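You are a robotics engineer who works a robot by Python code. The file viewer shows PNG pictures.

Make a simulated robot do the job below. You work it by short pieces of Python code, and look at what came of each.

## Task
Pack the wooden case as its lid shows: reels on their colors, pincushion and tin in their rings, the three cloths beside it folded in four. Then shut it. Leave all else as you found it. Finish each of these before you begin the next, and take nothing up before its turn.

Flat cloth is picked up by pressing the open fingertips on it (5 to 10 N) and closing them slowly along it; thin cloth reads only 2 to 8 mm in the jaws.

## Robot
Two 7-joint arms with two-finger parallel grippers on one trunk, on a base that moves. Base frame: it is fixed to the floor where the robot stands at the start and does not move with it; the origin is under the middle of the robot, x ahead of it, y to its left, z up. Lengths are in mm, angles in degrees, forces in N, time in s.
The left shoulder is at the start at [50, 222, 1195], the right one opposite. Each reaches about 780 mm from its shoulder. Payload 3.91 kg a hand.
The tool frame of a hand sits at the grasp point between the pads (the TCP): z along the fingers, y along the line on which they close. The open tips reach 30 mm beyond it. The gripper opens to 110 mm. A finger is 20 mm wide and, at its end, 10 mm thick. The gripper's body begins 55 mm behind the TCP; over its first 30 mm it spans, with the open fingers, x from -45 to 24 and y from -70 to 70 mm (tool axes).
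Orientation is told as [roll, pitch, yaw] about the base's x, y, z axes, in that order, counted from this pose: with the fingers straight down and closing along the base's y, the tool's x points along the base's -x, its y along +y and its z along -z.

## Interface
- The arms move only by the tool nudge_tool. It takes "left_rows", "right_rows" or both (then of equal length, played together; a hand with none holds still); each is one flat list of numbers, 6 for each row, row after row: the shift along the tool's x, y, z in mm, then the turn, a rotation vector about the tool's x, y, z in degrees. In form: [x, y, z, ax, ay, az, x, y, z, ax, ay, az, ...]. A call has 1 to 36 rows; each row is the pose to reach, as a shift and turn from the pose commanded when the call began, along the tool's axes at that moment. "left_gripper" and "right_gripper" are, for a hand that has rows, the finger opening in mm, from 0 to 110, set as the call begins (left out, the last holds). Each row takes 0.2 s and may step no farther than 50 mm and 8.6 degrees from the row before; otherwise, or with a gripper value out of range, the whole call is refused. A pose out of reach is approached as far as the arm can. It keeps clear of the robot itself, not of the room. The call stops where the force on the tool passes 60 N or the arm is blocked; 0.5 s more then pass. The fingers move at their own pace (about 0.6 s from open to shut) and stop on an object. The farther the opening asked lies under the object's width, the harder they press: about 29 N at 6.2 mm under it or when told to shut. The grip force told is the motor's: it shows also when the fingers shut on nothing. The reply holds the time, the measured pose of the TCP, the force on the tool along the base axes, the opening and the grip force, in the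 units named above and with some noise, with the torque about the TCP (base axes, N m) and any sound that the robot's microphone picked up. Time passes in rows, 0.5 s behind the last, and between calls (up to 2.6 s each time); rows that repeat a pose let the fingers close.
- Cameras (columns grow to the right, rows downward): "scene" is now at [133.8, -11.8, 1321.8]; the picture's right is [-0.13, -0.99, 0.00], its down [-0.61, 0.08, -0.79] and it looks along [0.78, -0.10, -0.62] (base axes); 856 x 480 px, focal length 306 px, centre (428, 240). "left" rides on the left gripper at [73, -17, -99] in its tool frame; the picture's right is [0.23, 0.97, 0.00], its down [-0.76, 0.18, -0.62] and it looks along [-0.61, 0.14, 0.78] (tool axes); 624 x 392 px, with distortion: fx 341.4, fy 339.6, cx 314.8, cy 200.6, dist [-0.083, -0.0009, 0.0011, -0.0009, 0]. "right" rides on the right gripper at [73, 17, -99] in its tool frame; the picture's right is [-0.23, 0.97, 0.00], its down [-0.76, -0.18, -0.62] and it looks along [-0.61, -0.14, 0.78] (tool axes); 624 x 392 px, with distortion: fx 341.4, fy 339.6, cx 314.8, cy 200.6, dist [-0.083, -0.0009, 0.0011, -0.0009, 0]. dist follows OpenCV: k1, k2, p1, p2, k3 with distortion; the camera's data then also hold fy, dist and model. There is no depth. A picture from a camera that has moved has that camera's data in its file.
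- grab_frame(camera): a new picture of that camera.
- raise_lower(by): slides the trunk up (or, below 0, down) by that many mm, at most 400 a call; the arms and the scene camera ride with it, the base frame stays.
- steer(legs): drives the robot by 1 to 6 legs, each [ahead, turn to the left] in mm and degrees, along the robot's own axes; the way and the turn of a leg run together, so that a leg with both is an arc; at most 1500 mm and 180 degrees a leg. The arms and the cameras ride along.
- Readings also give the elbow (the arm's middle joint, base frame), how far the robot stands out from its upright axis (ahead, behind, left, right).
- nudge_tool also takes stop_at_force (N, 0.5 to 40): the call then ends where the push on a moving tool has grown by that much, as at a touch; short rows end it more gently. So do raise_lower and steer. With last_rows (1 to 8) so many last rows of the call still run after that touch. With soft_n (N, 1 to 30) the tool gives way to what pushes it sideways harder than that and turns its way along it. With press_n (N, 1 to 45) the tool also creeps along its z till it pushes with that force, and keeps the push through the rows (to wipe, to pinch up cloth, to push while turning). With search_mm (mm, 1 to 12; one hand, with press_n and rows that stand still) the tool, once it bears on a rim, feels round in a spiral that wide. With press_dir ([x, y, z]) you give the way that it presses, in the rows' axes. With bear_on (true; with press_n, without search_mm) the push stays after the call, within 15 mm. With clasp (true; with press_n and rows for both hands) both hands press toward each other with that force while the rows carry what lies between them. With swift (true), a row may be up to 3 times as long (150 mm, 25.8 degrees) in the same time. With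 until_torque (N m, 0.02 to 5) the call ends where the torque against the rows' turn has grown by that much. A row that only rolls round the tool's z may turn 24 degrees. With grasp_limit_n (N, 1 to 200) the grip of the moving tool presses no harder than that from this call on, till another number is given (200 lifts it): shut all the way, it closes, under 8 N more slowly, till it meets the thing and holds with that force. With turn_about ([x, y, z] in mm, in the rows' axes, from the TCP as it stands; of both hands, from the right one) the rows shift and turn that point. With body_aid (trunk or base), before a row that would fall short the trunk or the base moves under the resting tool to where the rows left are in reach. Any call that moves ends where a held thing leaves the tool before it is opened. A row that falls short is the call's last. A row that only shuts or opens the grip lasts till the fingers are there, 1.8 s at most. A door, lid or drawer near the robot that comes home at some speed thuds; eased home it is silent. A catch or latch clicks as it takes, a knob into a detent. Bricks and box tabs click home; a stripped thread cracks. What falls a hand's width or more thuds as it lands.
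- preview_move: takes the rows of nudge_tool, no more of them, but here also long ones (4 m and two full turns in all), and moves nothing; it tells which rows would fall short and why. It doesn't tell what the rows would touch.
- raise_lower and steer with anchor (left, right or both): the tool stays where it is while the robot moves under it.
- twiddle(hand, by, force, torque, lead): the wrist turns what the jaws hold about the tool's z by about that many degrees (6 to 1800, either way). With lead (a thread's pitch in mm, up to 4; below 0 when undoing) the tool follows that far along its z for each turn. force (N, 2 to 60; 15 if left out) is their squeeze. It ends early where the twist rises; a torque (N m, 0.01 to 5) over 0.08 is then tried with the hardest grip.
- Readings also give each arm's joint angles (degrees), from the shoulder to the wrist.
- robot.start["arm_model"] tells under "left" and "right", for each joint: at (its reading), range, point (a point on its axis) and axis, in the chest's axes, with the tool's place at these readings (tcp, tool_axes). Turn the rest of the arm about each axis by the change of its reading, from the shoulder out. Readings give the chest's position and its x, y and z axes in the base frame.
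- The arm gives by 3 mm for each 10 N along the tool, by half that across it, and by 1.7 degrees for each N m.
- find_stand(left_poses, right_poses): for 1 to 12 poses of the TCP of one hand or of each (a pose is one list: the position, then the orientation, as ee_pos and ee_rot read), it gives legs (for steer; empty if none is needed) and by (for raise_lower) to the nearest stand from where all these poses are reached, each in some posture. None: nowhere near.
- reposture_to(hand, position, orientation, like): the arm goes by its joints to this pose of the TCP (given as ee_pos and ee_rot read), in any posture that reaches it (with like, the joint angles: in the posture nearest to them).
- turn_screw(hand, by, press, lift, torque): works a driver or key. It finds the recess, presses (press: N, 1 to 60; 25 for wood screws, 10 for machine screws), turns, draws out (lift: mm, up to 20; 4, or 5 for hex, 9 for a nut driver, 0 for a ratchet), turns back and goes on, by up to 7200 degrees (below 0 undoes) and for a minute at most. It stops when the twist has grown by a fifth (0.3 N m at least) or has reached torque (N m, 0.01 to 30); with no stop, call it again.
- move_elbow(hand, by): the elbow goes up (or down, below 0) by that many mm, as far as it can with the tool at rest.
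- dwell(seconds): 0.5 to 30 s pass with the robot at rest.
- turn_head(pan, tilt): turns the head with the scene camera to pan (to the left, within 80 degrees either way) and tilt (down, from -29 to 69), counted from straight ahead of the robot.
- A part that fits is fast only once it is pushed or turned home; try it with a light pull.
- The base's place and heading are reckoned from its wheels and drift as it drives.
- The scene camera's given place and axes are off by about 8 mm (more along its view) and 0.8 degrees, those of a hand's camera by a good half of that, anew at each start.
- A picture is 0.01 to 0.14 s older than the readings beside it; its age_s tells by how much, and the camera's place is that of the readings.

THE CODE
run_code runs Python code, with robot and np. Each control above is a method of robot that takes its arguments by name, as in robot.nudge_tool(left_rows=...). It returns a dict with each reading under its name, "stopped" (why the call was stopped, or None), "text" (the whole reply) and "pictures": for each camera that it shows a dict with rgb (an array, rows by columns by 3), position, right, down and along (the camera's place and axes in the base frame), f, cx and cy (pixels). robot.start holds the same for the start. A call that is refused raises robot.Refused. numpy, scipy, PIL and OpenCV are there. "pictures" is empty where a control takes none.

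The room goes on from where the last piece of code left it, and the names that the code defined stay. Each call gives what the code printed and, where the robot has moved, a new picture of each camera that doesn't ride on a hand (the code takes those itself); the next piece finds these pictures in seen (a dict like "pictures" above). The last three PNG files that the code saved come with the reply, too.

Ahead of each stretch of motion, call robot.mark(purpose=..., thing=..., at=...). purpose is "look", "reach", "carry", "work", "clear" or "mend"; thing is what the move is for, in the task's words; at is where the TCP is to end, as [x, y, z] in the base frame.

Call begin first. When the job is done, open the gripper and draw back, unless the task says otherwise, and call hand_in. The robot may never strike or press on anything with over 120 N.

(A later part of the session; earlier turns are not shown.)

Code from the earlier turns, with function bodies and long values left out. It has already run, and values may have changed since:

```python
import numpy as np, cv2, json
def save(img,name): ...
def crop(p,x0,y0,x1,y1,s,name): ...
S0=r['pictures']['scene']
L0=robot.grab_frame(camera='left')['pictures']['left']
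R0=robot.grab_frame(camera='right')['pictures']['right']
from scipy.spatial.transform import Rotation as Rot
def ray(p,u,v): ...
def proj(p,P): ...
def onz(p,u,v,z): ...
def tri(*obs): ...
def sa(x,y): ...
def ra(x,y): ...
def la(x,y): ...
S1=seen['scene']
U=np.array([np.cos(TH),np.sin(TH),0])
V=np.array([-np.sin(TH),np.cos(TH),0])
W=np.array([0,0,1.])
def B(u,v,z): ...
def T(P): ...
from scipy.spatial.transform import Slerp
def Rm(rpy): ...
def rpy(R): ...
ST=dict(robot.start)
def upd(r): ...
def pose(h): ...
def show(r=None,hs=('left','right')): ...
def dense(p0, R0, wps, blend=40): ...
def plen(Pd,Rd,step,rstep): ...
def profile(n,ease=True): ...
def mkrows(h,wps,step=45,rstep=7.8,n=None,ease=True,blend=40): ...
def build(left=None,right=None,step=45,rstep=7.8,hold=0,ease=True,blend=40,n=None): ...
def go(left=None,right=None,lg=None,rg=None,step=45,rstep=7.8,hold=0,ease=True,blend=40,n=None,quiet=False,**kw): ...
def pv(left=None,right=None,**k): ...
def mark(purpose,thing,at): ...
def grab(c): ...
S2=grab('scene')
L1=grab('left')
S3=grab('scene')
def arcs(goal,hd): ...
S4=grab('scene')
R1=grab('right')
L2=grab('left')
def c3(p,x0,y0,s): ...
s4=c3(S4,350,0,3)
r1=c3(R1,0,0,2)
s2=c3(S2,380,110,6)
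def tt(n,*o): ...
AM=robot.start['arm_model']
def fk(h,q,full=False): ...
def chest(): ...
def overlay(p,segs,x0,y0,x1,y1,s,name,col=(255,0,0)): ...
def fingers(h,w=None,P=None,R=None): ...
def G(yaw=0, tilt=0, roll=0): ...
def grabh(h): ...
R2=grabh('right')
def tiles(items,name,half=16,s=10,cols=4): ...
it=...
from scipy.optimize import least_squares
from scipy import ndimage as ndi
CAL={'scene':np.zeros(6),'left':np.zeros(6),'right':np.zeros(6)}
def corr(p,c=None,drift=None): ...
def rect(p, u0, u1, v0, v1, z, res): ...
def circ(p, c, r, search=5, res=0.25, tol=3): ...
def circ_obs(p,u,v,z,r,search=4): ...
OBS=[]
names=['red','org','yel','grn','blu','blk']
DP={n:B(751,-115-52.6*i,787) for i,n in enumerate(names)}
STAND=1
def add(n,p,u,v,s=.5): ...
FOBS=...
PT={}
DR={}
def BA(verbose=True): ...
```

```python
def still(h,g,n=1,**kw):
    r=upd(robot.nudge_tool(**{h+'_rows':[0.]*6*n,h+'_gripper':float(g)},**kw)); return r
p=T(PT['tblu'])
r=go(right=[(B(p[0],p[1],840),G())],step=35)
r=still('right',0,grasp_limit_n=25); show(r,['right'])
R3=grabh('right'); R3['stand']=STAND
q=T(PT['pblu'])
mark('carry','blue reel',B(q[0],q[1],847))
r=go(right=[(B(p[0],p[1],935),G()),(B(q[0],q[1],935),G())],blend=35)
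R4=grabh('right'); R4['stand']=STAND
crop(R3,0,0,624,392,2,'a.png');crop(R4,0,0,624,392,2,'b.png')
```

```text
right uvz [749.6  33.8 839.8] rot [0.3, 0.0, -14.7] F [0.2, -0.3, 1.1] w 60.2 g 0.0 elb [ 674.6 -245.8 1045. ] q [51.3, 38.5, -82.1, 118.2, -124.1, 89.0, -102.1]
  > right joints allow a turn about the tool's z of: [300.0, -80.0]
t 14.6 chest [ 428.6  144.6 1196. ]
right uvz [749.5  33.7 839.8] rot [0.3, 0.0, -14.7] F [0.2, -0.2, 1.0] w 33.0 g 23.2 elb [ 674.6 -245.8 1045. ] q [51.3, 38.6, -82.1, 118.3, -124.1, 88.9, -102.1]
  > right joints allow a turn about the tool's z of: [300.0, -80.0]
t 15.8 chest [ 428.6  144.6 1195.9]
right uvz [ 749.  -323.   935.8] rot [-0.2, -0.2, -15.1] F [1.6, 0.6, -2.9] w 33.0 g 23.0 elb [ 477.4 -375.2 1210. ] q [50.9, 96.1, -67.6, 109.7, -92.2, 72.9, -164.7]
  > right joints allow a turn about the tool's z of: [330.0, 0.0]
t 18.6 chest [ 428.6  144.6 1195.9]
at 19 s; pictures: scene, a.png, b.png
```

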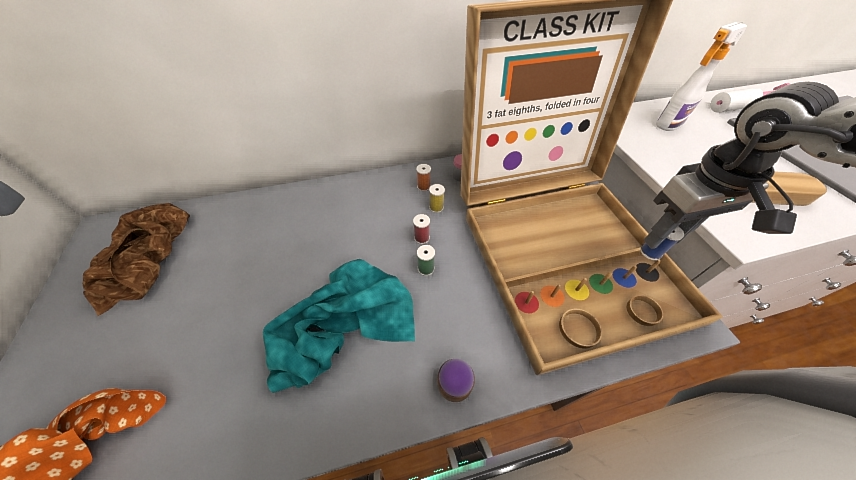

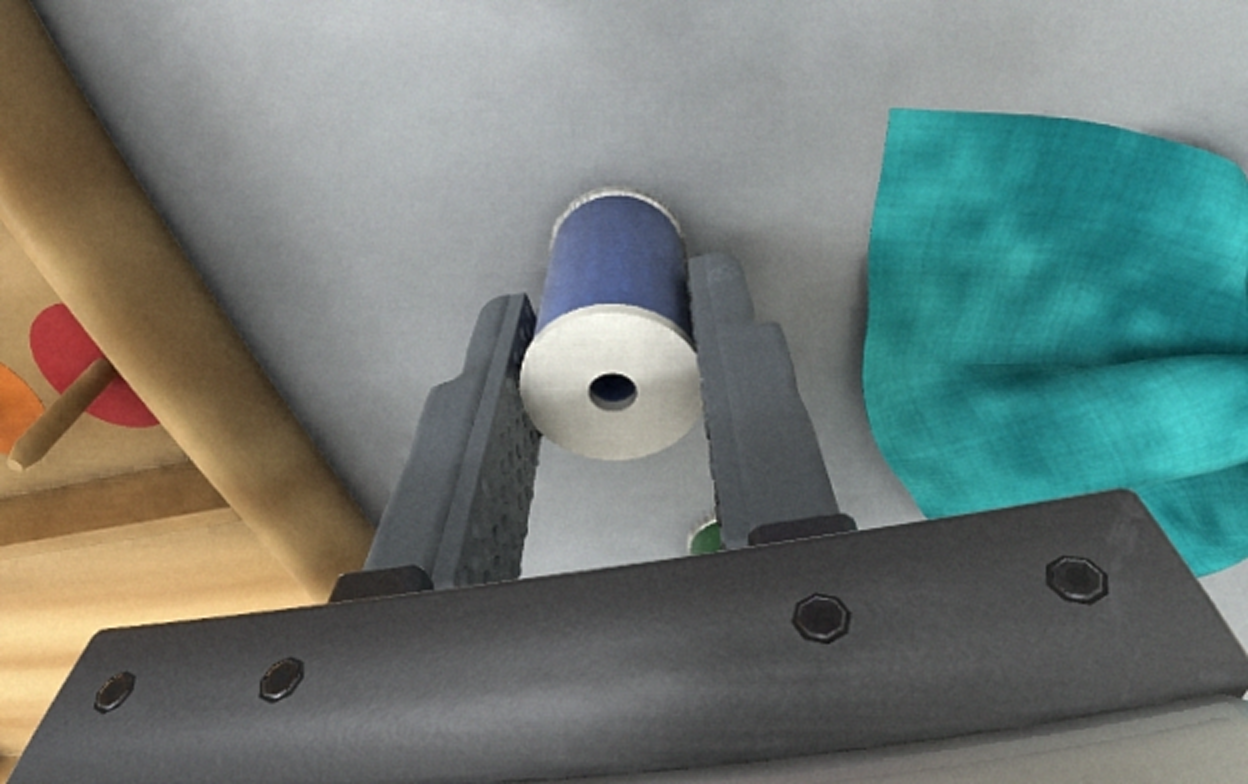

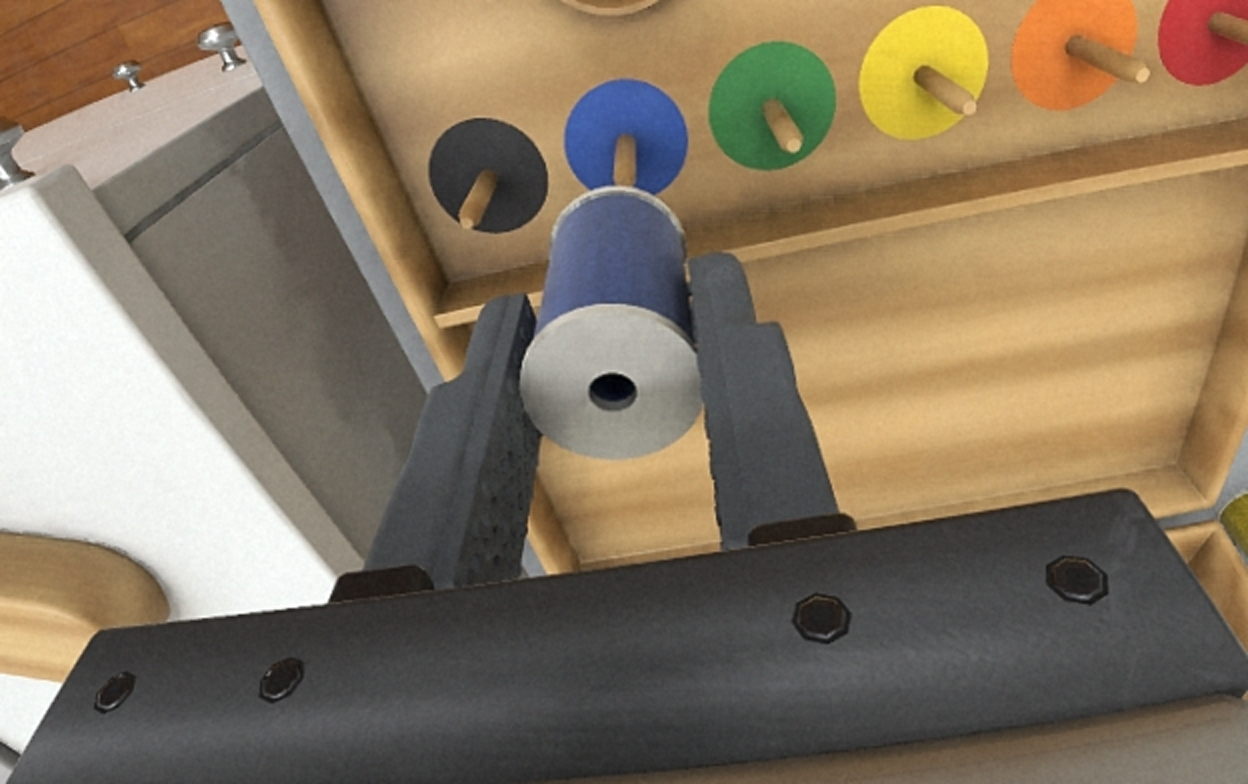

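```python
r3=c3(R3,0,0,2); r4=c3(R4,0,0,2)
add('tblu',*r3(612.5,391),.4); add('pred',*r3(15,465),.6)
for n,a in[('blk',(467,223)),('grn',(793,146)),('yel',(969,107)),('org',(1142,75))]: add('p'+n,*r4(*a),.5)
for n in names[1:]:
    q=corr(R4); c,rr,ql=circ(q,T(PT['d'+n]),22,3); print(n,c,round(rr,1),ql)
    if ql>.5: add('d'+n,R4,*proj(q,B(*c))[0],.4)
FOBS+=[(R4,(10,-1),*r4(526,293)[1:]),(R4,(10,1),*r4(688,259)[1:])]
BA()
def inhand(p,zt,zb,r=17.6):
    q=corr(p); P,R=p['tcp']; t=T(P)
    a=circ(q,[t[0],t[1],t[2]-zt],r,4); b=circ(q,[t[0],t[1],t[2]-zb],r,3)
    print('top',a[0]-t,round(a[1],1),a[2],'bottom',b[0]-t,round(b[1],1),b[2])
    return a,b
inhand(R3,4,59);inhand(R4,4,59)
```

```text
org [ 748.5 -166.7  785.8] 22.0 0.6777777777777778
yel [ 749.3 -218.9  785.9] 22.1 0.8666666666666667
grn [ 750.1 -271.1  785.9] 22.0 1.0
blu [ 750.9 -323.2  785.9] 22.0 0.8333333333333334
blk [ 751.8 -375.4  785.9] 22.0 0.9777777777777777
rms 0.5027200932853716 max 2.59649630673932 finger [-0.3 -0.2]
scene [1.89, 1.93, -5.02, -0.37, -0.29, -0.68] [1.71, 1.96, 1.62, 0.16, 0.16, 0.1]
left [-0.31, 1.17, -1.12, -0.05, 0.17, 0.22] [0.41, 0.65, 0.68, 0.17, 0.13, 0.12]
right [4.52, -4.03, 3.87, -0.1, -0.3, -0.47] [0.29, 0.5, 0.64, 0.1, 0.1, 0.07]
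{0: array([-9. , -5. ,  0.4])}
dblk [ 751.8 -375.5  786.1] [0.6 0.6 1. ]
dblu [ 750.9 -323.4  786.1] [0.6 0.6 1. ]
dgrn [ 750.1 -271.3  786. ] [0.5 0.5 1. ]
dorg [ 748.4 -167.3  786. ] [0.5 0.5 0.9]
dred [ 747.6 -115.3  786. ] [0.4 0.5 0.9]
dyel [ 749.2 -219.3  786.1] [0.5 0.5 0.9]
hL [ 977.  -141.2  818.5] [2.2 1.2 2.8]
hR [ 980.  -339.7  819.3] [2.5 2.7 3.6]
pblk [ 751.9 -375.4  825.4] [0.6 0.6 0.9]
pblu [ 750.8 -323.3  825.3] [0.6 0.6 0.9]
pgrn [ 750.2 -271.3  825.4] [0.5 0.5 0.9]
pink [1032.8 -292.4  880.2] [2.8 2.3 2.9]
porg [ 748.4 -167.3  825.5] [0.4 0.5 0.9]
pred [ 747.6 -115.3  825.4] [0.4 0.5 0.9]
purple [1031.9 -187.6  879.6] [2.6 1.5 2.5]
pyel [ 749.1 -219.2  825.3] [0.5 0.5 0.9]
tblu [749.9  34.  835.9] [0.5 0.4 1.1]
tgrn [867.4  47.3 836. ] [0.9 0.5 1.1]
torg [1104.6   -4.   835.9] [2.2 1.5 1.1]
tred [945.8  37.5 835.9] [1.2 0.8 1.1]
tyel [1027.5  -16.2  835.9] [1.9 1.3 1.1]
top [-0.  0. -4.] 17.6 0.7222222222222222 bottom [  1.4  -0.2 -59. ] 16.5 0.6111111111111112
top [ 0.   0.1 -4. ] 17.7 0.7111111111111111 bottom [  0.7  -0.  -59. ] 16.4 0.37777777777777777
at 19 s; pictures: none, as the robot has not moved
```

```python
q=T(PT['pblu'])
r=go(right=[(B(q[0],q[1],891),G())],step=30)
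r=go(right=[(B(q[0],q[1],841),G())],step=8,ease=False,stop_at_force=8)
R5=grabh('right');R5['stand']=STAND;crop(R5,0,0,624,392,2,'a.png')
```

```text
right uvz [ 750.5 -322.6  890.9] rot [-0.1, 0.0, -15.1] F [2.4, -0.1, 0.6] w 33.0 g 23.2 elb [ 491.9 -375.5 1197. ] q [47.0, 92.6, -70.9, 106.6, -95.5, 66.7, -163.9]
  > right joints allow a turn about the tool's z of: [330.0, 0.0]
t 19.4 chest [ 428.7  144.7 1196. ]
STOPPED: stopped in row 7 (right hand): the force on the tool changed by as much as was asked; the commanded pose now lies on the row's line, as far along as the tool got
right uvz [ 750.8 -322.7  848.5] rot [-0.1, 0.0, -15.1] F [2.3, -0.6, 1.5] w 33.0 g 23.2 elb [ 505. -374. 1181.] q [43.4, 88.7, -73.5, 102.6, -98.4, 61.0, -163.4]
  > right joints allow a turn about the tool's z of: [330.0, 0.0]
  > stopped in row 7 (right hand): the force on the tool changed by as much as was asked; the commanded pose now lies on the row's line, as far along as the tool got
t 22.0 chest [ 428.5  144.7 1195.9]
at 22 s; pictures: scene, a.png
```

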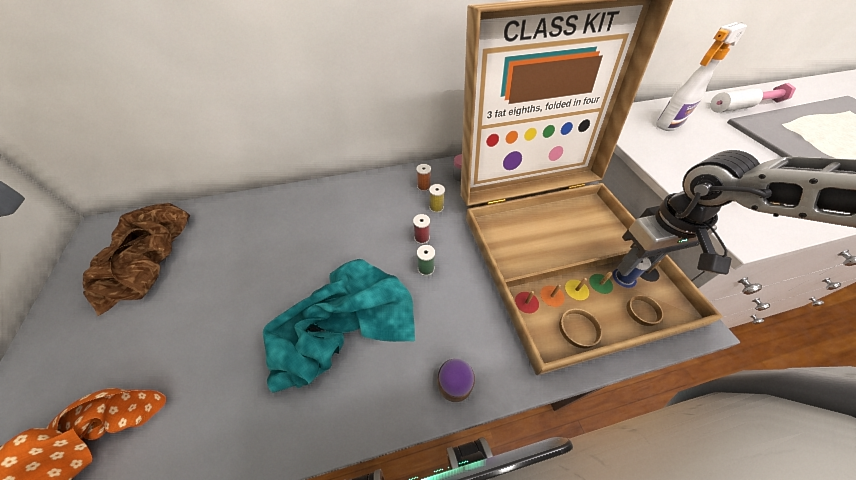

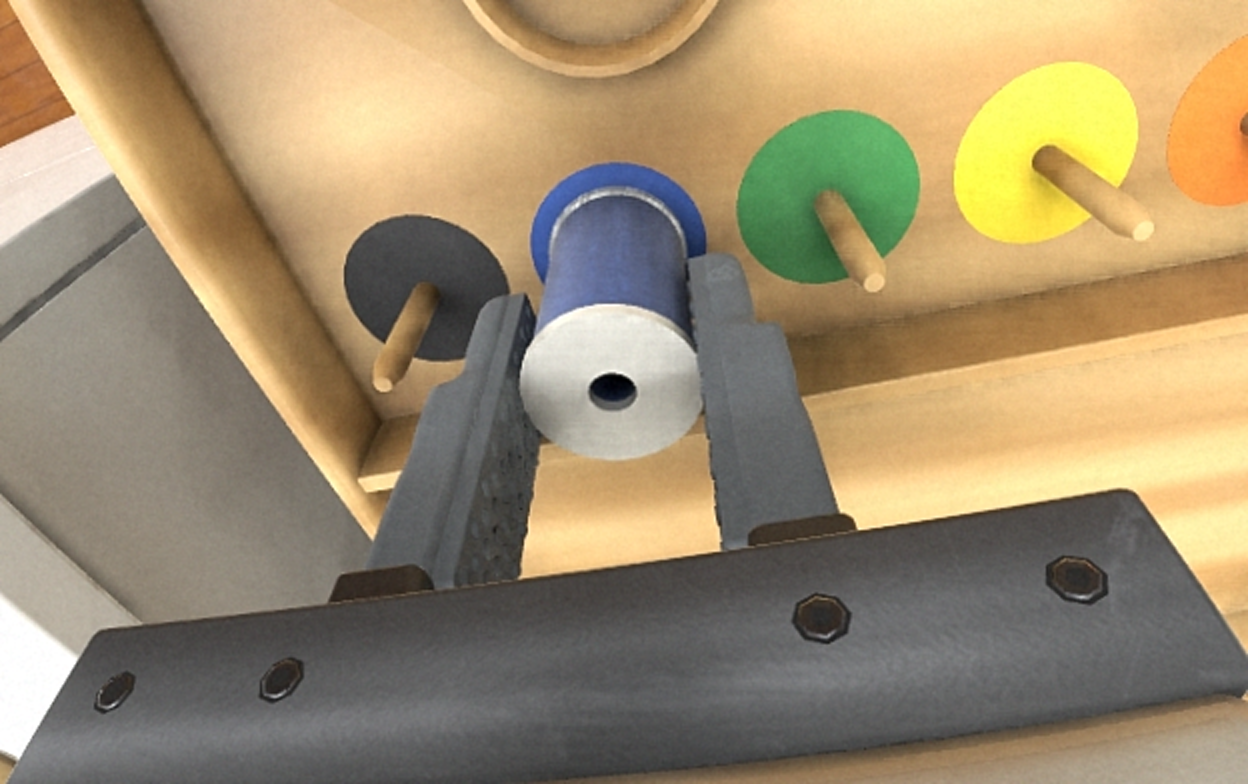

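```python
def here(h): return T(ST[h+'_ee_pos'])
def reel_top(p,guess,search=5):
    c,rr,ql=circ(corr(p),[guess[0],guess[1],836],17.7,search); print('reel',c,round(rr,1),round(ql,2)); return c
c=here('right')
mark('clear','blue reel',B(c[0],c[1],910))
still('right',44)
p=T(PT['tgrn'])
mark('reach','green reel',B(p[0],p[1],840))
r=go(right=[(B(c[0],c[1],915),G()),(B(p[0],p[1],915),G(-20),30),(B(p[0],p[1],885),G(-20))],blend=25)
R6=grabh('right');R6['stand']=STAND;crop(R6,0,0,624,392,2,'a.png')
g=reel_top(R6,p)
```

```text
right uvz [866.7  47.2 886.8] rot [0.1, 0.4, -34.6] F [1.4, 0.5, 0.6] w 43.8 g 0.0 elb [ 718.2 -199.9 1065. ] q [59.8, 28.5, -72.6, 95.4, -115.6, 94.1, -97.9]
  > right joints allow a turn about the tool's z of: [280.0, -80.0]
t 25.1 chest [ 428.6  144.6 1195.9]
reel [867.5  47.4 836. ] 17.2 1.0
at 25 s; pictures: scene, a.png
```

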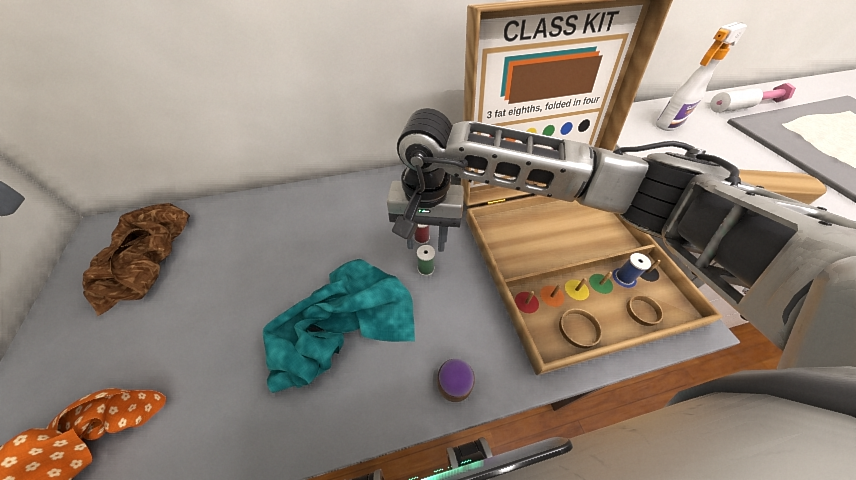

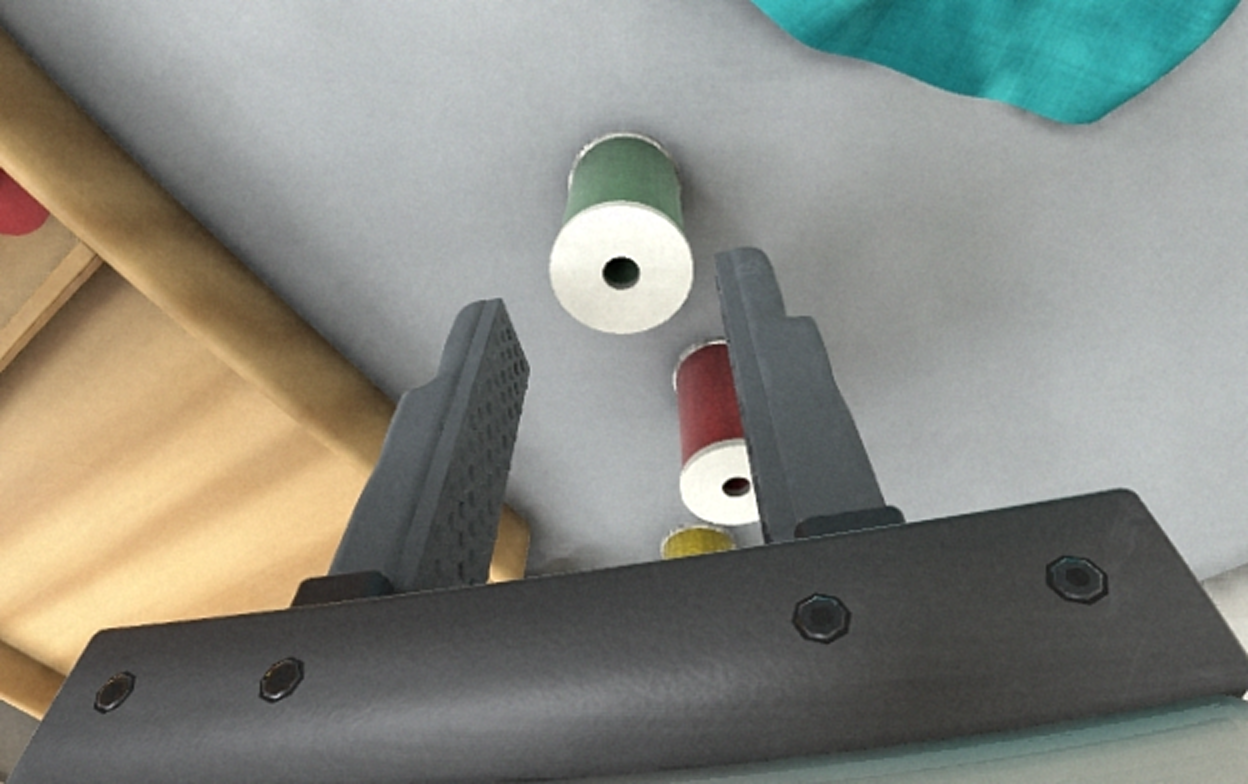

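```python
def inhand(p,zt=4,r=17.6):
    P,R=p['tcp']; t=T(P); a=circ(corr(p),[t[0],t[1],t[2]-zt],r,4)
    print('in hand',a[0]-t,round(a[1],1),round(a[2],2)); return R.T@(B(*a[0])-P)
def pick_place(h,g,n,name,Rg,Rp,zg=840):
    go(**{h:[(B(g[0],g[1],zg),Rg)]},step=30,quiet=True)
    r=still(h,0,grasp_limit_n=25); print('width',ST[h+'_width'],'at',here(h))
    assert 29<ST[h+'_width']<36
    z0=here(h)[2]; p=grabh(h); off=inhand(p,z0-836)
    q=PT['p'+n].copy(); o=Rp@off; q[:2]-=o[:2]; q=T(q); zs=z0+8.5
    mark('carry',name,B(q[0],q[1],zs))
    go(**{h:[(B(g[0],g[1],zs+75),Rg),(B(q[0],q[1],zs+75),Rp,22),(B(q[0],q[1],zs+46),Rp)]},blend=30)
    r=go(**{h:[(B(q[0],q[1],zs-6),Rp)]},step=8,ease=False,stop_at_force=8)
    print('seat error',here(h)[2]-zs); return here(h)[2]-zs
e=pick_place('right',g,'grn','green reel',G(-20),G(-35))
R7=grabh('right');R7['stand']=STAND;crop(R7,0,0,624,392,2,'a.png')
```

```text
width 32.3 at [867.4  47.2 839.7]
in hand [-0.4  0.3 -3.7] 17.6 0.66
right uvz [ 749.4 -271.4  894.3] rot [-0.1, 0.0, -50.3] F [0.6, -0.1, 1.9] w 32.3 g 23.0 elb [ 501.2 -375.1 1189. ] q [42.3, 90.1, -65.1, 114.6, -99.9, 69.4, -117.9]
  > right joints allow a turn about the tool's z of: [290.0, -50.0]
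t 29.4 chest [ 428.7  144.7 1196.7]
STOPPED: stopped in row 7 (right hand): the force on the tool changed by as much as was asked; the commanded pose now lies on the row's line, as far along as the tool got
right uvz [ 750.8 -271.7  848.2] rot [-0.1, 0.0, -49.8] F [-1.5, 0.8, 2.5] w 32.3 g 22.5 elb [ 514.  -372.7 1169. ] q [38.4, 85.7, -67.8, 110.0, -104.4, 64.0, -117.8]
  > right joints allow a turn about the tool's z of: [290.0, -50.0]
  > stopped in row 7 (right hand): the force on the tool changed by as much as was asked; the commanded pose now lies on the row's line, as far along as the tool got
t 32.3 chest [ 428.5  144.7 1196.6]
seat error 0.0
at 32 s; pictures: scene, a.png
```

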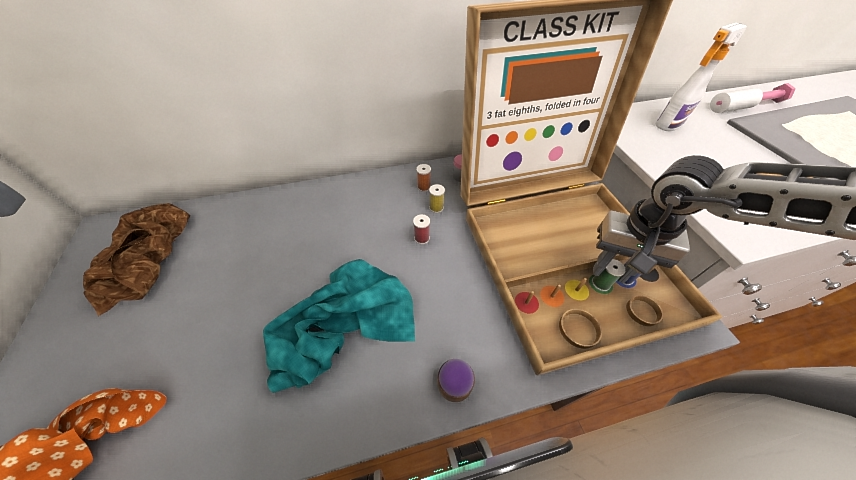

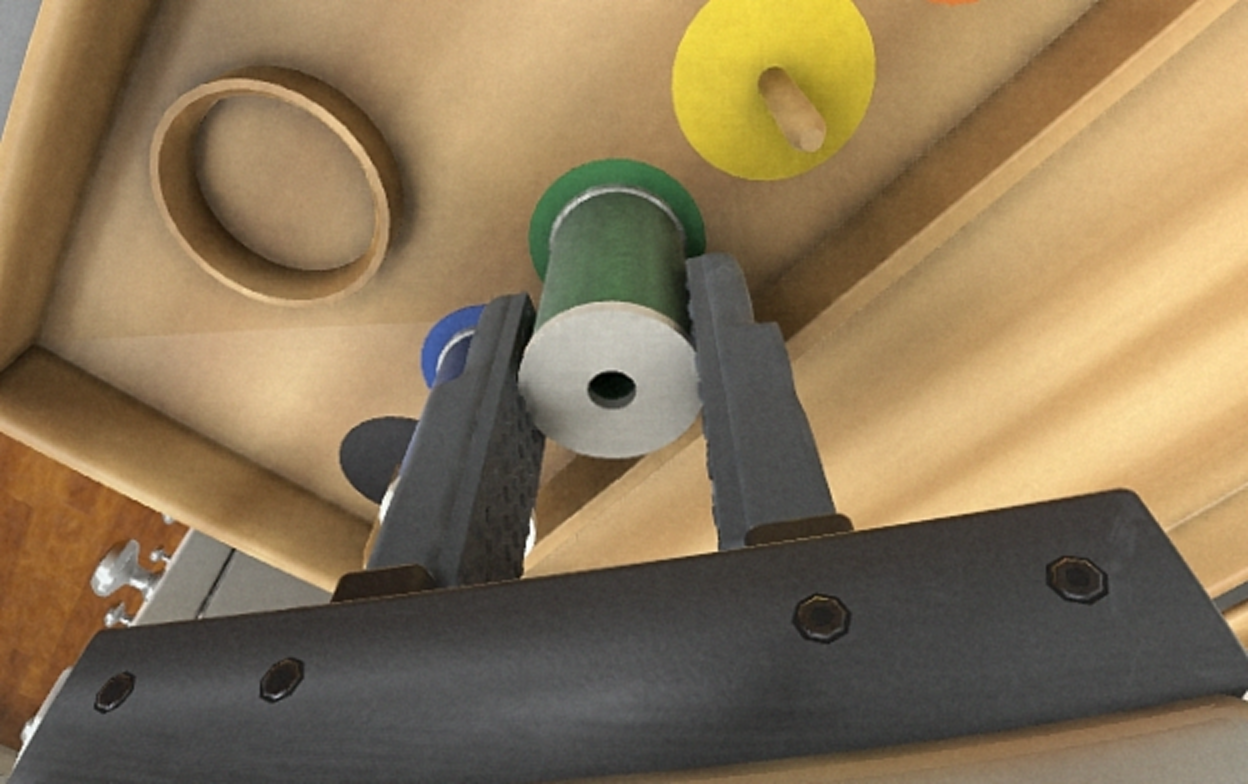

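```python
def release_to(h,name,nxt,p,Rn,op=44,zh=885,via=[]):
    c=here(h); P,R=pose(h)
    mark('clear',name,B(c[0],c[1],c[2]+65)); still(h,op)
    mark('reach',nxt,B(p[0],p[1],840))
    return go(**{h:[(B(c[0],c[1],c[2]+65),R)]+via+[(B(p[0],p[1],zh+28),Rn,30),(B(p[0],p[1],zh),Rn)]},blend=25)
p=T(PT['tred'])
release_to('right','green reel','red reel',p,G(-40),op=43)
R8=grabh('right');R8['stand']=STAND;crop(R8,0,0,624,392,2,'b.png')
g=reel_top(R8,p); assert np.linalg.norm(g[:2]-p[:2])<3
e=pick_place('right',g,'red','red reel',G(-40),G(-60))
R9=grabh('right');R9['stand']=STAND;crop(R9,0,0,624,392,2,'a.png')
```

```text
right uvz [945.8  37.9 885. ] rot [0.1, 0.0, -55.2] F [0.7, -0.6, 0.6] w 43.2 g 0.0 elb [ 738.2 -162.5 1072. ] q [62.6, 20.6, -68.4, 73.0, -117.6, 92.4, -92.4]
  > right joints allow a turn about the tool's z of: [280.0, -80.0]
t 35.6 chest [ 428.6  144.6 1196.7]
reel [946.4  37.4 836. ] 17.2 1.0
width 33.3 at [946.   36.5 840.4]
in hand [-0.3  0.5 -4.4] 17.6 0.73
right uvz [ 747.9 -115.9  895.5] rot [0.0, 0.1, -74.9] F [0.7, -0.6, -0.7] w 33.3 g 22.6 elb [ 575.1 -345.9 1108. ] q [41.5, 68.0, -60.9, 128.1, -113.3, 87.1, -63.5]
  > right joints allow a turn about the tool's z of: [250.0, -110.0]
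t 39.6 chest [ 428.6  144.6 1196.9]
STOPPED: stopped in row 7 (right hand): the force on the tool changed by as much as was asked; the commanded pose now lies on the row's line, as far along as the tool got
right uvz [ 747.5 -114.8  848.6] rot [0.1, 0.0, -74.8] F [1.6, -0.6, 0.7] w 33.3 g 23.4 elb [ 573.6 -340.1 1090. ] q [37.0, 65.5, -64.2, 123.5, -119.9, 81.6, -64.4]
  > right joints allow a turn about the tool's z of: [270.0, -110.0]
  > stopped in row 7 (right hand): the force on the tool changed by as much as was asked; the commanded pose now lies on the row's line, as far along as the tool got
t 42.4 chest [ 428.5  144.7 1196.8]
seat error -0.2999999999999545
at 42 s; pictures: scene, b.png, a.png
```

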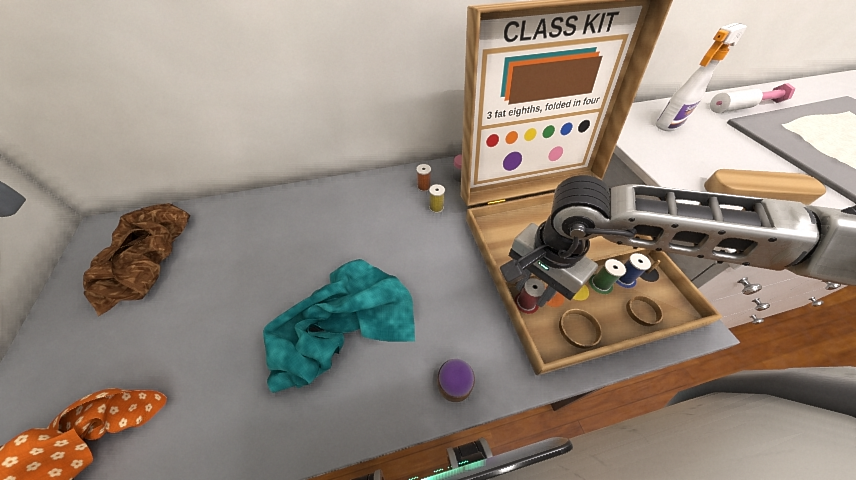

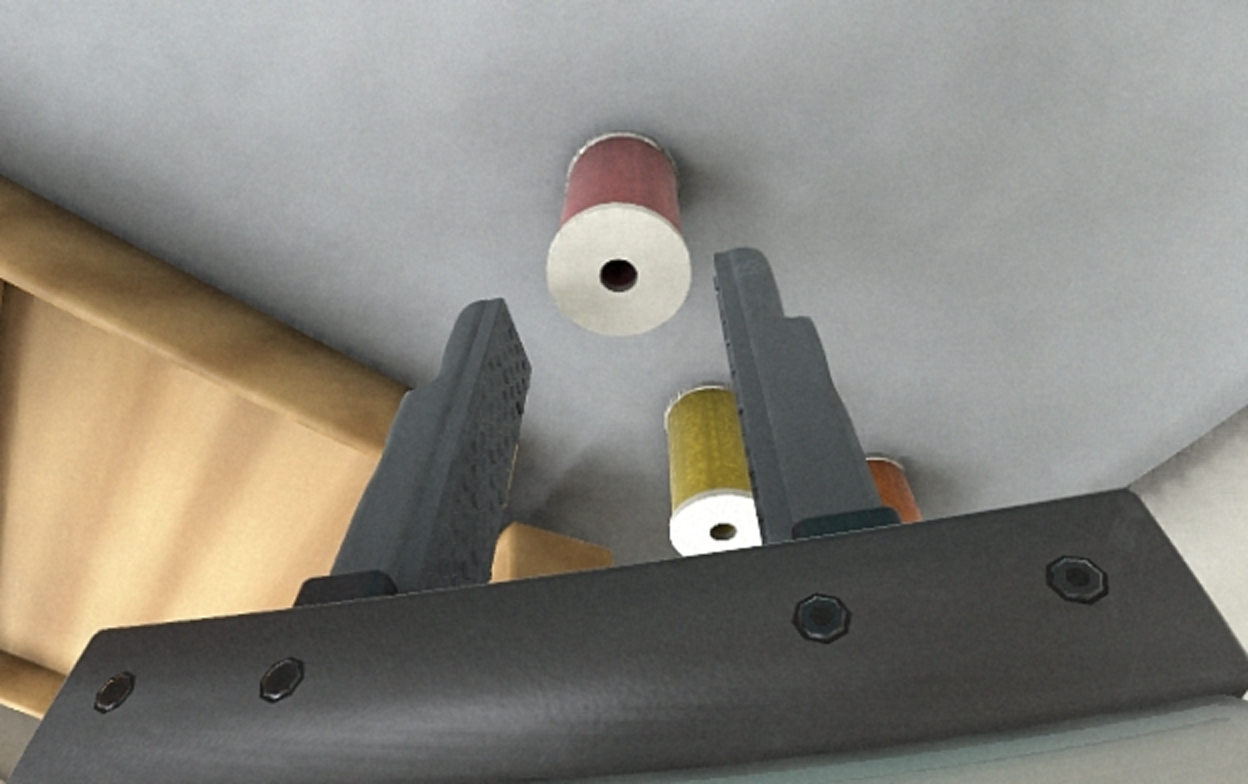

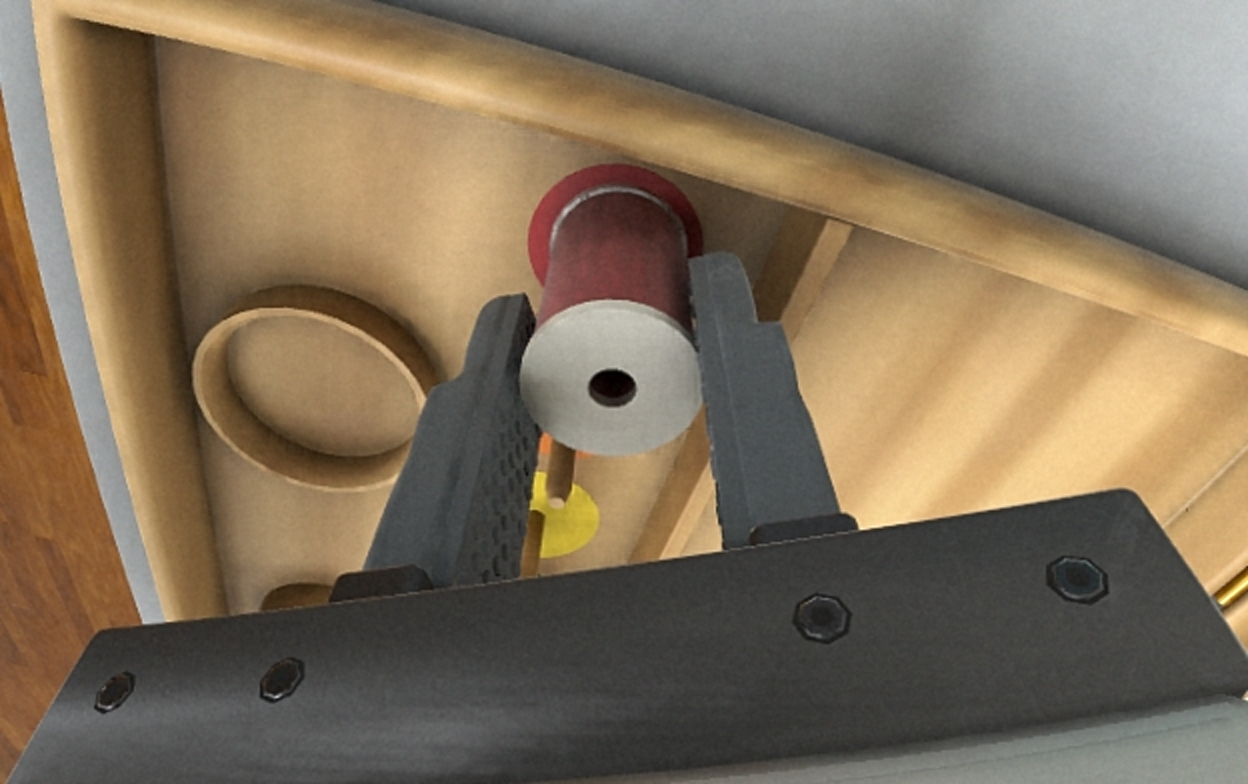

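```python
def ik(h,q0,P,R,iters=60,pref=None):
    # P,R in chest frame; damped least squares with joint limits
    q=np.array(q0,float); lim=np.array(AM[h]['range'])
    for it in range(iters):
        p,Rt,pts,ax=fk(h,q,True)
        e=np.r_[(P-p)/200,Rot.from_matrix(R@Rt.T).as_rotvec()]
        if np.linalg.norm(e)<2e-3: break
        J=np.vstack([np.cross(ax,p-pts).T/200,ax.T])
        dq=J.T@np.linalg.solve(J@J.T+.01*np.eye(6),e); dq*=min(1,.3/np.abs(dq).max())
        q=np.clip(q+np.degrees(dq),lim[:,0]+3,lim[:,1]-3)
    return q,np.linalg.norm(e)
BT=np.stack([U,V,W],1)
LID_A=np.radians(10)
def sd_box(X,c,ax,hs):
    d=np.abs((X-c)@ax)-hs; return np.linalg.norm(np.maximum(d,0),axis=-1)+np.minimum(d.max(-1),0)
def obst(X):
    up=np.array([np.sin(LID_A),0,np.cos(LID_A)]); bk=np.array([np.cos(LID_A),0,-np.sin(LID_A)])
    lid=sd_box(X,np.array([979,-245,822.])+up*173+bk*22,np.stack([bk,[0,1,0],up],1),np.array([22,171,173.]))
    case=sd_box(X,np.array([808,-245,798.]),np.eye(3),np.array([171,171,20.]))
    return dict(lid=lid,case=case,wall=1203-X[:,0],lwall=783-X[:,1],table=np.where(X[:,0]>580,X[:,2]-778,999))
def hand_pts(h,w=44):
    pts=[(x,y,z) for x in(-45,-10,24) for y in(-70,-35,0,35,70) for z in(-55,-85)]+[(x,y,-118) for x in(-35,24) for y in(-60,0,60)]
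    pts+=[(x,s*(w/2+t),z) for x in(-10,10) for s in(1,-1) for t,z in((10,30),(17,0),(20,-40))]
    rad=[0]*len(pts); pts+=[(82,-19 if h=='left' else 19,-111),(0,0,-135),(0,0,-190)]; rad+=[27,42,50]
    return np.array(pts,float),np.array(rad,float)
def clear(h,q,c,Rc,w=44):
    p,Rt,pts,ax=fk(h,q,True); hp,hr=hand_pts(h,w)
    X=[p+hp@Rt.T]; rr=[hr]
    for a,b,r_ in((pts[1],pts[3],58),(pts[3],pts[5],45)):
        X.append(a+np.linspace(0,1,10)[:,None]*(b-a)); rr.append(np.full(10,r_))
    X=T(np.vstack(X)@Rc.T+c); rr=np.concatenate(rr); n=len(hp)
    return {k:(int((d-rr)[:n].min()),int((d-rr)[n:].min())) for k,d in obst(X).items()},T(Rc@pts[3]+c)
def stand(u,v,psi,z=1196): return B(u,v,z),Rot.from_euler('z',psi-15,degrees=True).as_matrix()
def track(h,q,poses,c,Rc,w=44,verbose=True):
    p,R=fk(h,q); p=Rc@p+c; R=Rc@R
    for name,P1,R1_ in poses:
        sl=Slerp([0,1],Rot.from_matrix([R,R1_]))
        for t in np.linspace(0,1,9)[1:]:
            q,e=ik(h,q,Rc.T@(p+(P1-p)*t-c),Rc.T@sl(t).as_matrix(),15)
        p,R=P1,R1_; cl,el=clear(h,q,c,Rc,w)
        if verbose: print(name,'err %.3f'%e,q.round(),'elb',el.round(),{k:v for k,v in cl.items() if min(v)<70})
    return q
for st in[(428,145,-55,1196),(440,145,-70,1150)]:
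    c,Rc=stand(*st); print(st)
    track('left',ST['left_joint angles'],[('yel',B(1027,-16,840),G(-70,20)),('pyel',B(749,-219,848),G(-70,20)),('org',B(1105,-4,840),G(-70,20)),('tin',B(1130,-115,825),G(-75,45)),('blk?',B(1110,-190,835),G(-85,55)),('out',B(1100,0,900),G(-85,55)),('pblk',B(752,-375,848),G(-85,45))],c,Rc)
```

```text
(428, 145, -55, 1196)
yel err 0.013 [  83.   67. -116.   88.  -96.   38. -169.] elb [ 932.  279. 1172.] {'lid': (23, 74), 'case': (37, 189), 'table': (30, 195)}
pyel err 0.000 [  80.   23. -110.   93. -121.   58. -112.] elb [ 877.   60. 1141.] {'case': (-1, 163), 'table': (38, 203)}
org err 0.431 [  72.   64. -100.   68.  -83.   43. -169.] elb [ 931.  267. 1148.] {'lid': (34, 87), 'wall': (24, 77), 'table': (26, 195)}
tin err 0.935 [  44.   45.  -48.   48.  -88.   35. -169.] elb [ 897.  212. 1048.] {'lid': (8, 51), 'case': (57, 155), 'wall': (18, 70), 'table': (5, 138)}
blk? err 1.445 [  47.   29.  -25.   31.  -89.   43. -169.] elb [ 869.  141. 1030.] {'lid': (-42, 11), 'case': (67, 126), 'wall': (54, 73), 'table': (16, 124)}
out err 1.193 [   7.   50.    6.   76.  -89.   56. -169.] elb [ 852.  328. 1011.] {'lid': (52, 183), 'wall': (44, 76)}
pblk err 0.000 [  57.    7.  -75.   59. -146.   40. -148.] elb [ 799.   36. 1037.] {'case': (1, 119), 'table': (41, 159)}
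(440, 145, -70, 1150)
yel err 0.001 [  98.   99. -123.  106. -103.   47. -168.] elb [ 936.  300. 1135.] {'lid': (23, 74), 'case': (37, 189), 'table': (30, 195)}
pyel err 0.000 [  92.   42. -117.  112. -121.   61.  -98.] elb [ 920.   19. 1148.] {'case': (-1, 163), 'table': (38, 203)}
org err 0.342 [ 102.   95. -126.   87.  -87.   46. -169.] elb [ 944.  281. 1137.] {'lid': (30, 87), 'wall': (23, 76), 'table': (27, 195)}
tin err 0.683 [  34.   80.  -61.   75.  -71.   18. -169.] elb [ 954.  229. 1097.] {'lid': (8, 48), 'case': (59, 153), 'wall': (9, 71), 'table': (7, 137)}
blk? err 1.042 [  17.   53.   -8.   65.  -90.   40. -169.] elb [912. 188. 982.] {'lid': (-44, 13), 'case': (44, 127), 'wall': (28, 67), 'table': (14, 123)}
out err 1.099 [ -25.   46.   48.   91.  -89.   64. -169.] elb [851. 318. 966.] {'lid': (52, 183), 'wall': (39, 74)}
pblk err 1.000 [ -63.  144.   38.   95. -157.   31.  -66.] elb [ 899.   16. 1248.] {}
at 42 s; pictures: none, as the robot has not moved
```

```python
add('tyel',*c3(R8,0,0,2)(723,531),.5); add('tred',*c3(R8,0,0,2)(618.5,275),.4); add('tred',*c3(R6,0,0,2)(737,486.5),.5); add('tgrn',*c3(R6,0,0,2)(621.5,272.5),.4)
BA(False); print(T(PT['tyel']),T(PT['torg']),CAL)
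print('lid/case left edge',[T(onz(corr(R9),*c3(R9,0,0,2)(*a)[1:],818)) for a in[(700,95),(1240,285),(700,170),(1240,350)]])
def tcp_for(p,R,zc,d=16): return B(p[0],p[1],zc)-R[:,2]*d
c,Rc=chest(); p=T(PT['tyel'])
for yaw,t in[(-60,20),(-70,22),(-50,20)]:
    R=G(yaw,t); Pg=tcp_for(p,R,823); print(yaw,t,T(Pg))
    track('right',ST['right_joint angles'],[('up',B(750,-115,915),G(-60)),('via',B(900,10,920),R),('hov',Pg+[0,0,50],R),('yel',Pg,R),('up',Pg+B(-10,10,85),R),('pyel',tcp_for(T(PT['pyel']),G(-45,t),831.5),G(-45,t))],c,Rc)
```

```text
[1027.   -16.4  835.9] [1104.8   -4.3  835.9] {'scene': array([ 1.8,  1.6, -5. , -0.4, -0.3, -0.7]), 'left': array([-0.3,  1.2, -1.1, -0.1,  0.2,  0.2]), 'right': array([ 4.5, -4.1,  3.9, -0.1, -0.3, -0.4])}
lid/case left edge [array([749.4, -67.8, 818. ]), array([876.7, -65.2, 818. ]), array([754.1, -80.5, 818. ]), array([891.3, -78.8, 818. ])]
-60 20 [1024.3  -11.7  838. ]
up err 0.001 [  44.   68.  -59.  129. -110.   90.  -63.] elb [ 577. -346. 1113.] {'case': (66, 241)}
via err 0.000 [  62.   25.  -72.   95. -132.  108.  -59.] elb [ 729. -185. 1072.] {}
hov err 0.001 [  68.   13.  -73.   53. -134.   90.  -81.] elb [ 756. -121. 1092.] {'lid': (24, 69), 'case': (60, 216)}
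yel err 0.001 [  65.    9.  -74.   46. -136.   83.  -82.] elb [ 751. -104. 1074.] {'lid': (19, 68), 'case': (39, 183), 'table': (28, 193)}
up err 0.000 [  70.   14.  -72.   60. -133.   96.  -78.] elb [ 759. -129. 1103.] {'lid': (36, 84)}
pyel err 0.000 [  40.   81.  -77.  128. -141.   71.  -74.] elb [ 529. -367. 1148.] {'case': (-3, 162), 'table': (36, 202)}
-70 22 [1025.   -10.8  837.8]
up err 0.001 [  44.   68.  -59.  129. -110.   90.  -63.] elb [ 577. -346. 1113.] {'case': (66, 241)}
via err 0.000 [  62.   23.  -72.   92. -132.  111.  -50.] elb [ 733. -173. 1071.] {}
hov err 0.001 [  69.    9.  -74.   47. -135.   92.  -73.] elb [ 760. -101. 1096.] {'lid': (31, 76), 'case': (60, 220)}
yel err 0.001 [  66.    5.  -75.   38. -136.   84.  -74.] elb [ 755.  -81. 1079.] {'lid': (31, 76), 'case': (39, 187), 'table': (28, 191)}
up err 0.001 [  71.   11.  -72.   55. -134.   98.  -70.] elb [ 763. -111. 1107.] {'lid': (42, 88)}
pyel err 0.001 [  41.   80.  -80.  129. -144.   72.  -72.] elb [ 531. -367. 1147.] {'case': (-3, 159), 'table': (36, 199)}
-50 20 [1023.5  -12.2  838. ]
up err 0.001 [  44.   68.  -59.  129. -110.   90.  -63.] elb [ 577. -346. 1113.] {'case': (66, 241)}
via err 0.000 [  62.   27.  -72.   98. -133.  105.  -68.] elb [ 725. -195. 1073.] {}
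hov err 0.000 [  67.   16.  -73.   59. -134.   88.  -88.] elb [ 752. -136. 1089.] {'lid': (17, 68), 'case': (59, 213)}
yel err 0.001 [  64.   13.  -75.   52. -136.   81.  -89.] elb [ 747. -122. 1071.] {'lid': (8, 65), 'case': (41, 178), 'table': (28, 193)}
up err 0.000 [  69.   17.  -72.   65. -133.   93.  -86.] elb [ 755. -143. 1100.] {'lid': (32, 83)}
pyel err 0.000 [  39.   81.  -76.  128. -141.   71.  -74.] elb [ 529. -367. 1148.] {'case': (-3, 162), 'table': (36, 202)}
at 42 s; pictures: none, as the robot has not moved
```

```python
def obst(X):
    up=np.array([np.sin(LID_A),0,np.cos(LID_A)]); bk=np.array([np.cos(LID_A),0,-np.sin(LID_A)])
    lid=sd_box(X,np.array([977,-245,822.])+up*173+bk*23,np.stack([bk,[0,1,0],up],1),np.array([23,180,173.]))
    case=sd_box(X,np.array([808,-245,798.]),np.eye(3),np.array([171,180,20.]))
    return dict(lid=lid,case=case,wall=1203-X[:,0],lwall=783-X[:,1],table=np.where(X[:,0]>580,X[:,2]-778,999))
Rg=G(-70,24); Pg=tcp_for(T(PT['tyel']),Rg,823)
c=here('right'); P,R=pose('right')
wps=[(B(c[0],c[1],912),R),(B(900,10,915),G(-66,15)),(Pg-Rg[:,2]*55,Rg)]
pv(right=wps)
mark('clear','red reel',wps[0][0]); still('right',44)
mark('reach','yellow reel',Pg)
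r=go(right=wps,blend=30)
R10=grabh('right');R10['stand']=STAND;crop(R10,0,0,624,392,2,'a.png')
```

```text
every row is in reach
right uvz [1016.6   11.5  888.8] rot [0.1, -24.1, -85.0] F [1.6, -0.1, -0.8] w 44.2 g 0.1 elb [ 764.7  -91.2 1106. ] q [71.9, 6.9, -82.0, 48.3, -129.6, 91.5, -67.1]
  > right joints allow a turn about the tool's z of: [250.0, -110.0]
t 45.6 chest [ 428.6  144.6 1196.2]
at 46 s; pictures: scene, a.png
```

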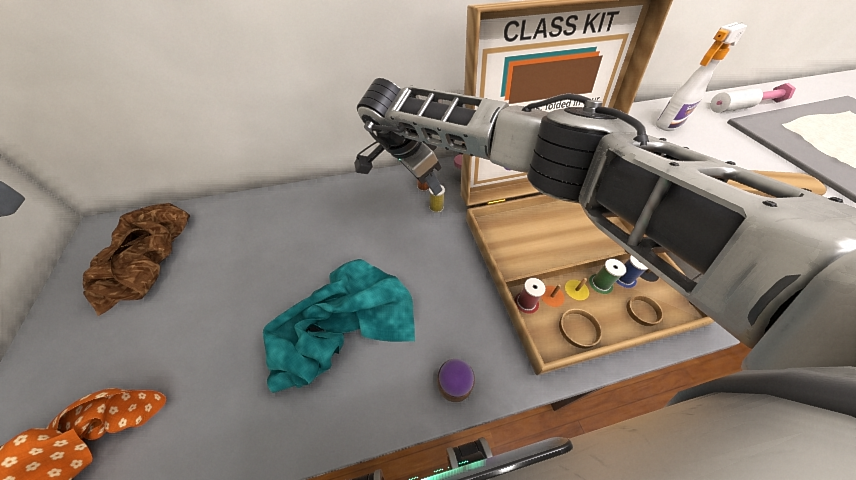

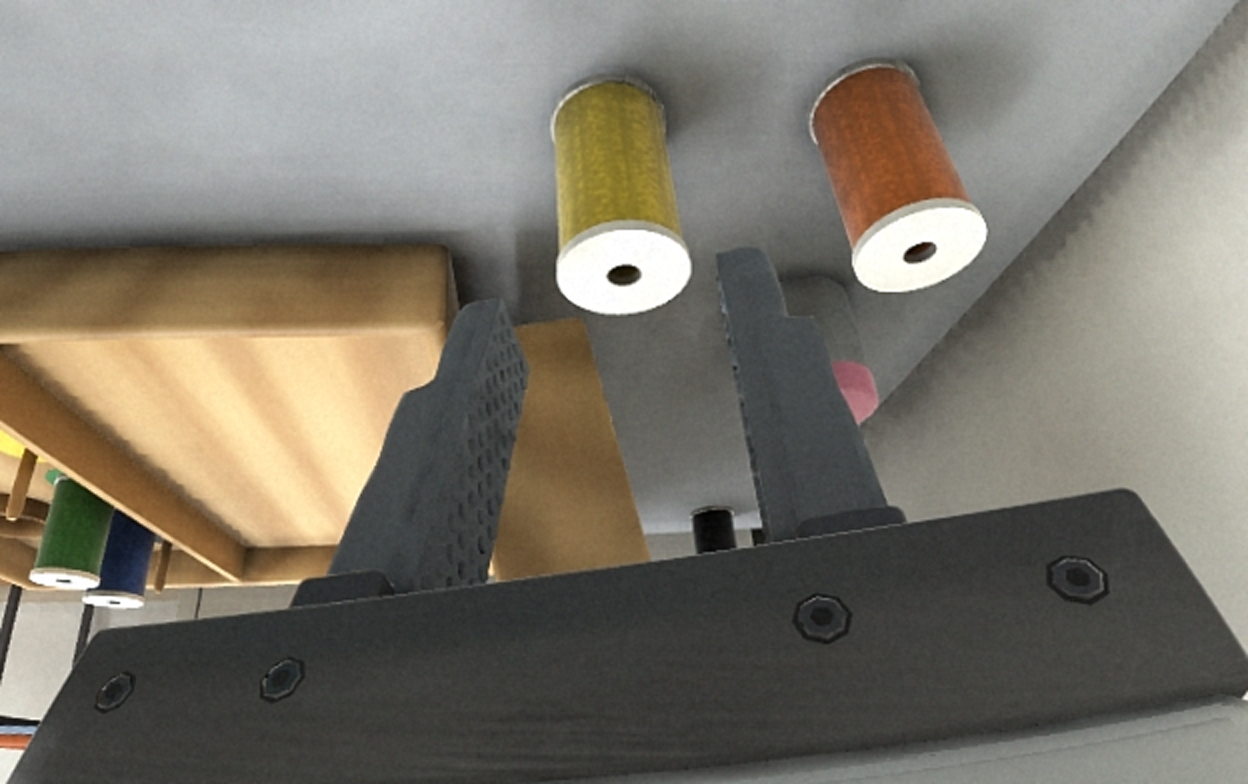

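```python
q=corr(R10); r10=c3(q,0,0,2)
print('black near bottom',T(onz(*r10(713,507),778)),'L',T(onz(*r10(692,515),778)),'R',T(onz(*r10(734,512),778)))
print('table end',T(onz(*r10(660,533),778)),T(onz(*r10(745,528),778)))
print('back edge',T(onz(*r10(1200,45),778)),T(onz(*r10(1000,275),778)),T(onz(*r10(890,400),778)))
print('tin near bottom',T(onz(*r10(810,276),778)))
print('case corner',T(onz(*r10(447,245),778)),T(onz(*r10(100,248),778)))
for a in[(585,321),(648,558)]:
    o,d=ray(*r10(*a)); t=(-66-o@V)/(d@V); print('lid back edge',T(o+t*d))
g=reel_top(R10,T(PT['tyel'])); go_=reel_top(R10,T(PT['torg']))
crop(R10,320,120,460,290,7,'a.png')
```

```text
black near bottom [1147.9 -372.   778. ] L [1135.  -389.4  778. ] R [1168.9 -386.3  778. ]
table end [1117.1 -434.   778. ] [1191.3 -431.   778. ]
back edge [1202.8   30.3  778. ] [1204.7  -84.1  778. ] [1209.5 -198.2  778. ]
tin near bottom [1118.2  -89.2  778. ]
case corner [975.8 -75.7 778. ] [855.4 -77.5 778. ]
lid back edge [1022.3  -66.   817.8]
lid back edge [1035.3  -66.   896.9]
reel [1027.5  -19.4  836. ] 17.1 0.93
reel [1103.    -5.4  836. ] 18.4 0.62
at 46 s; pictures: a.png
```

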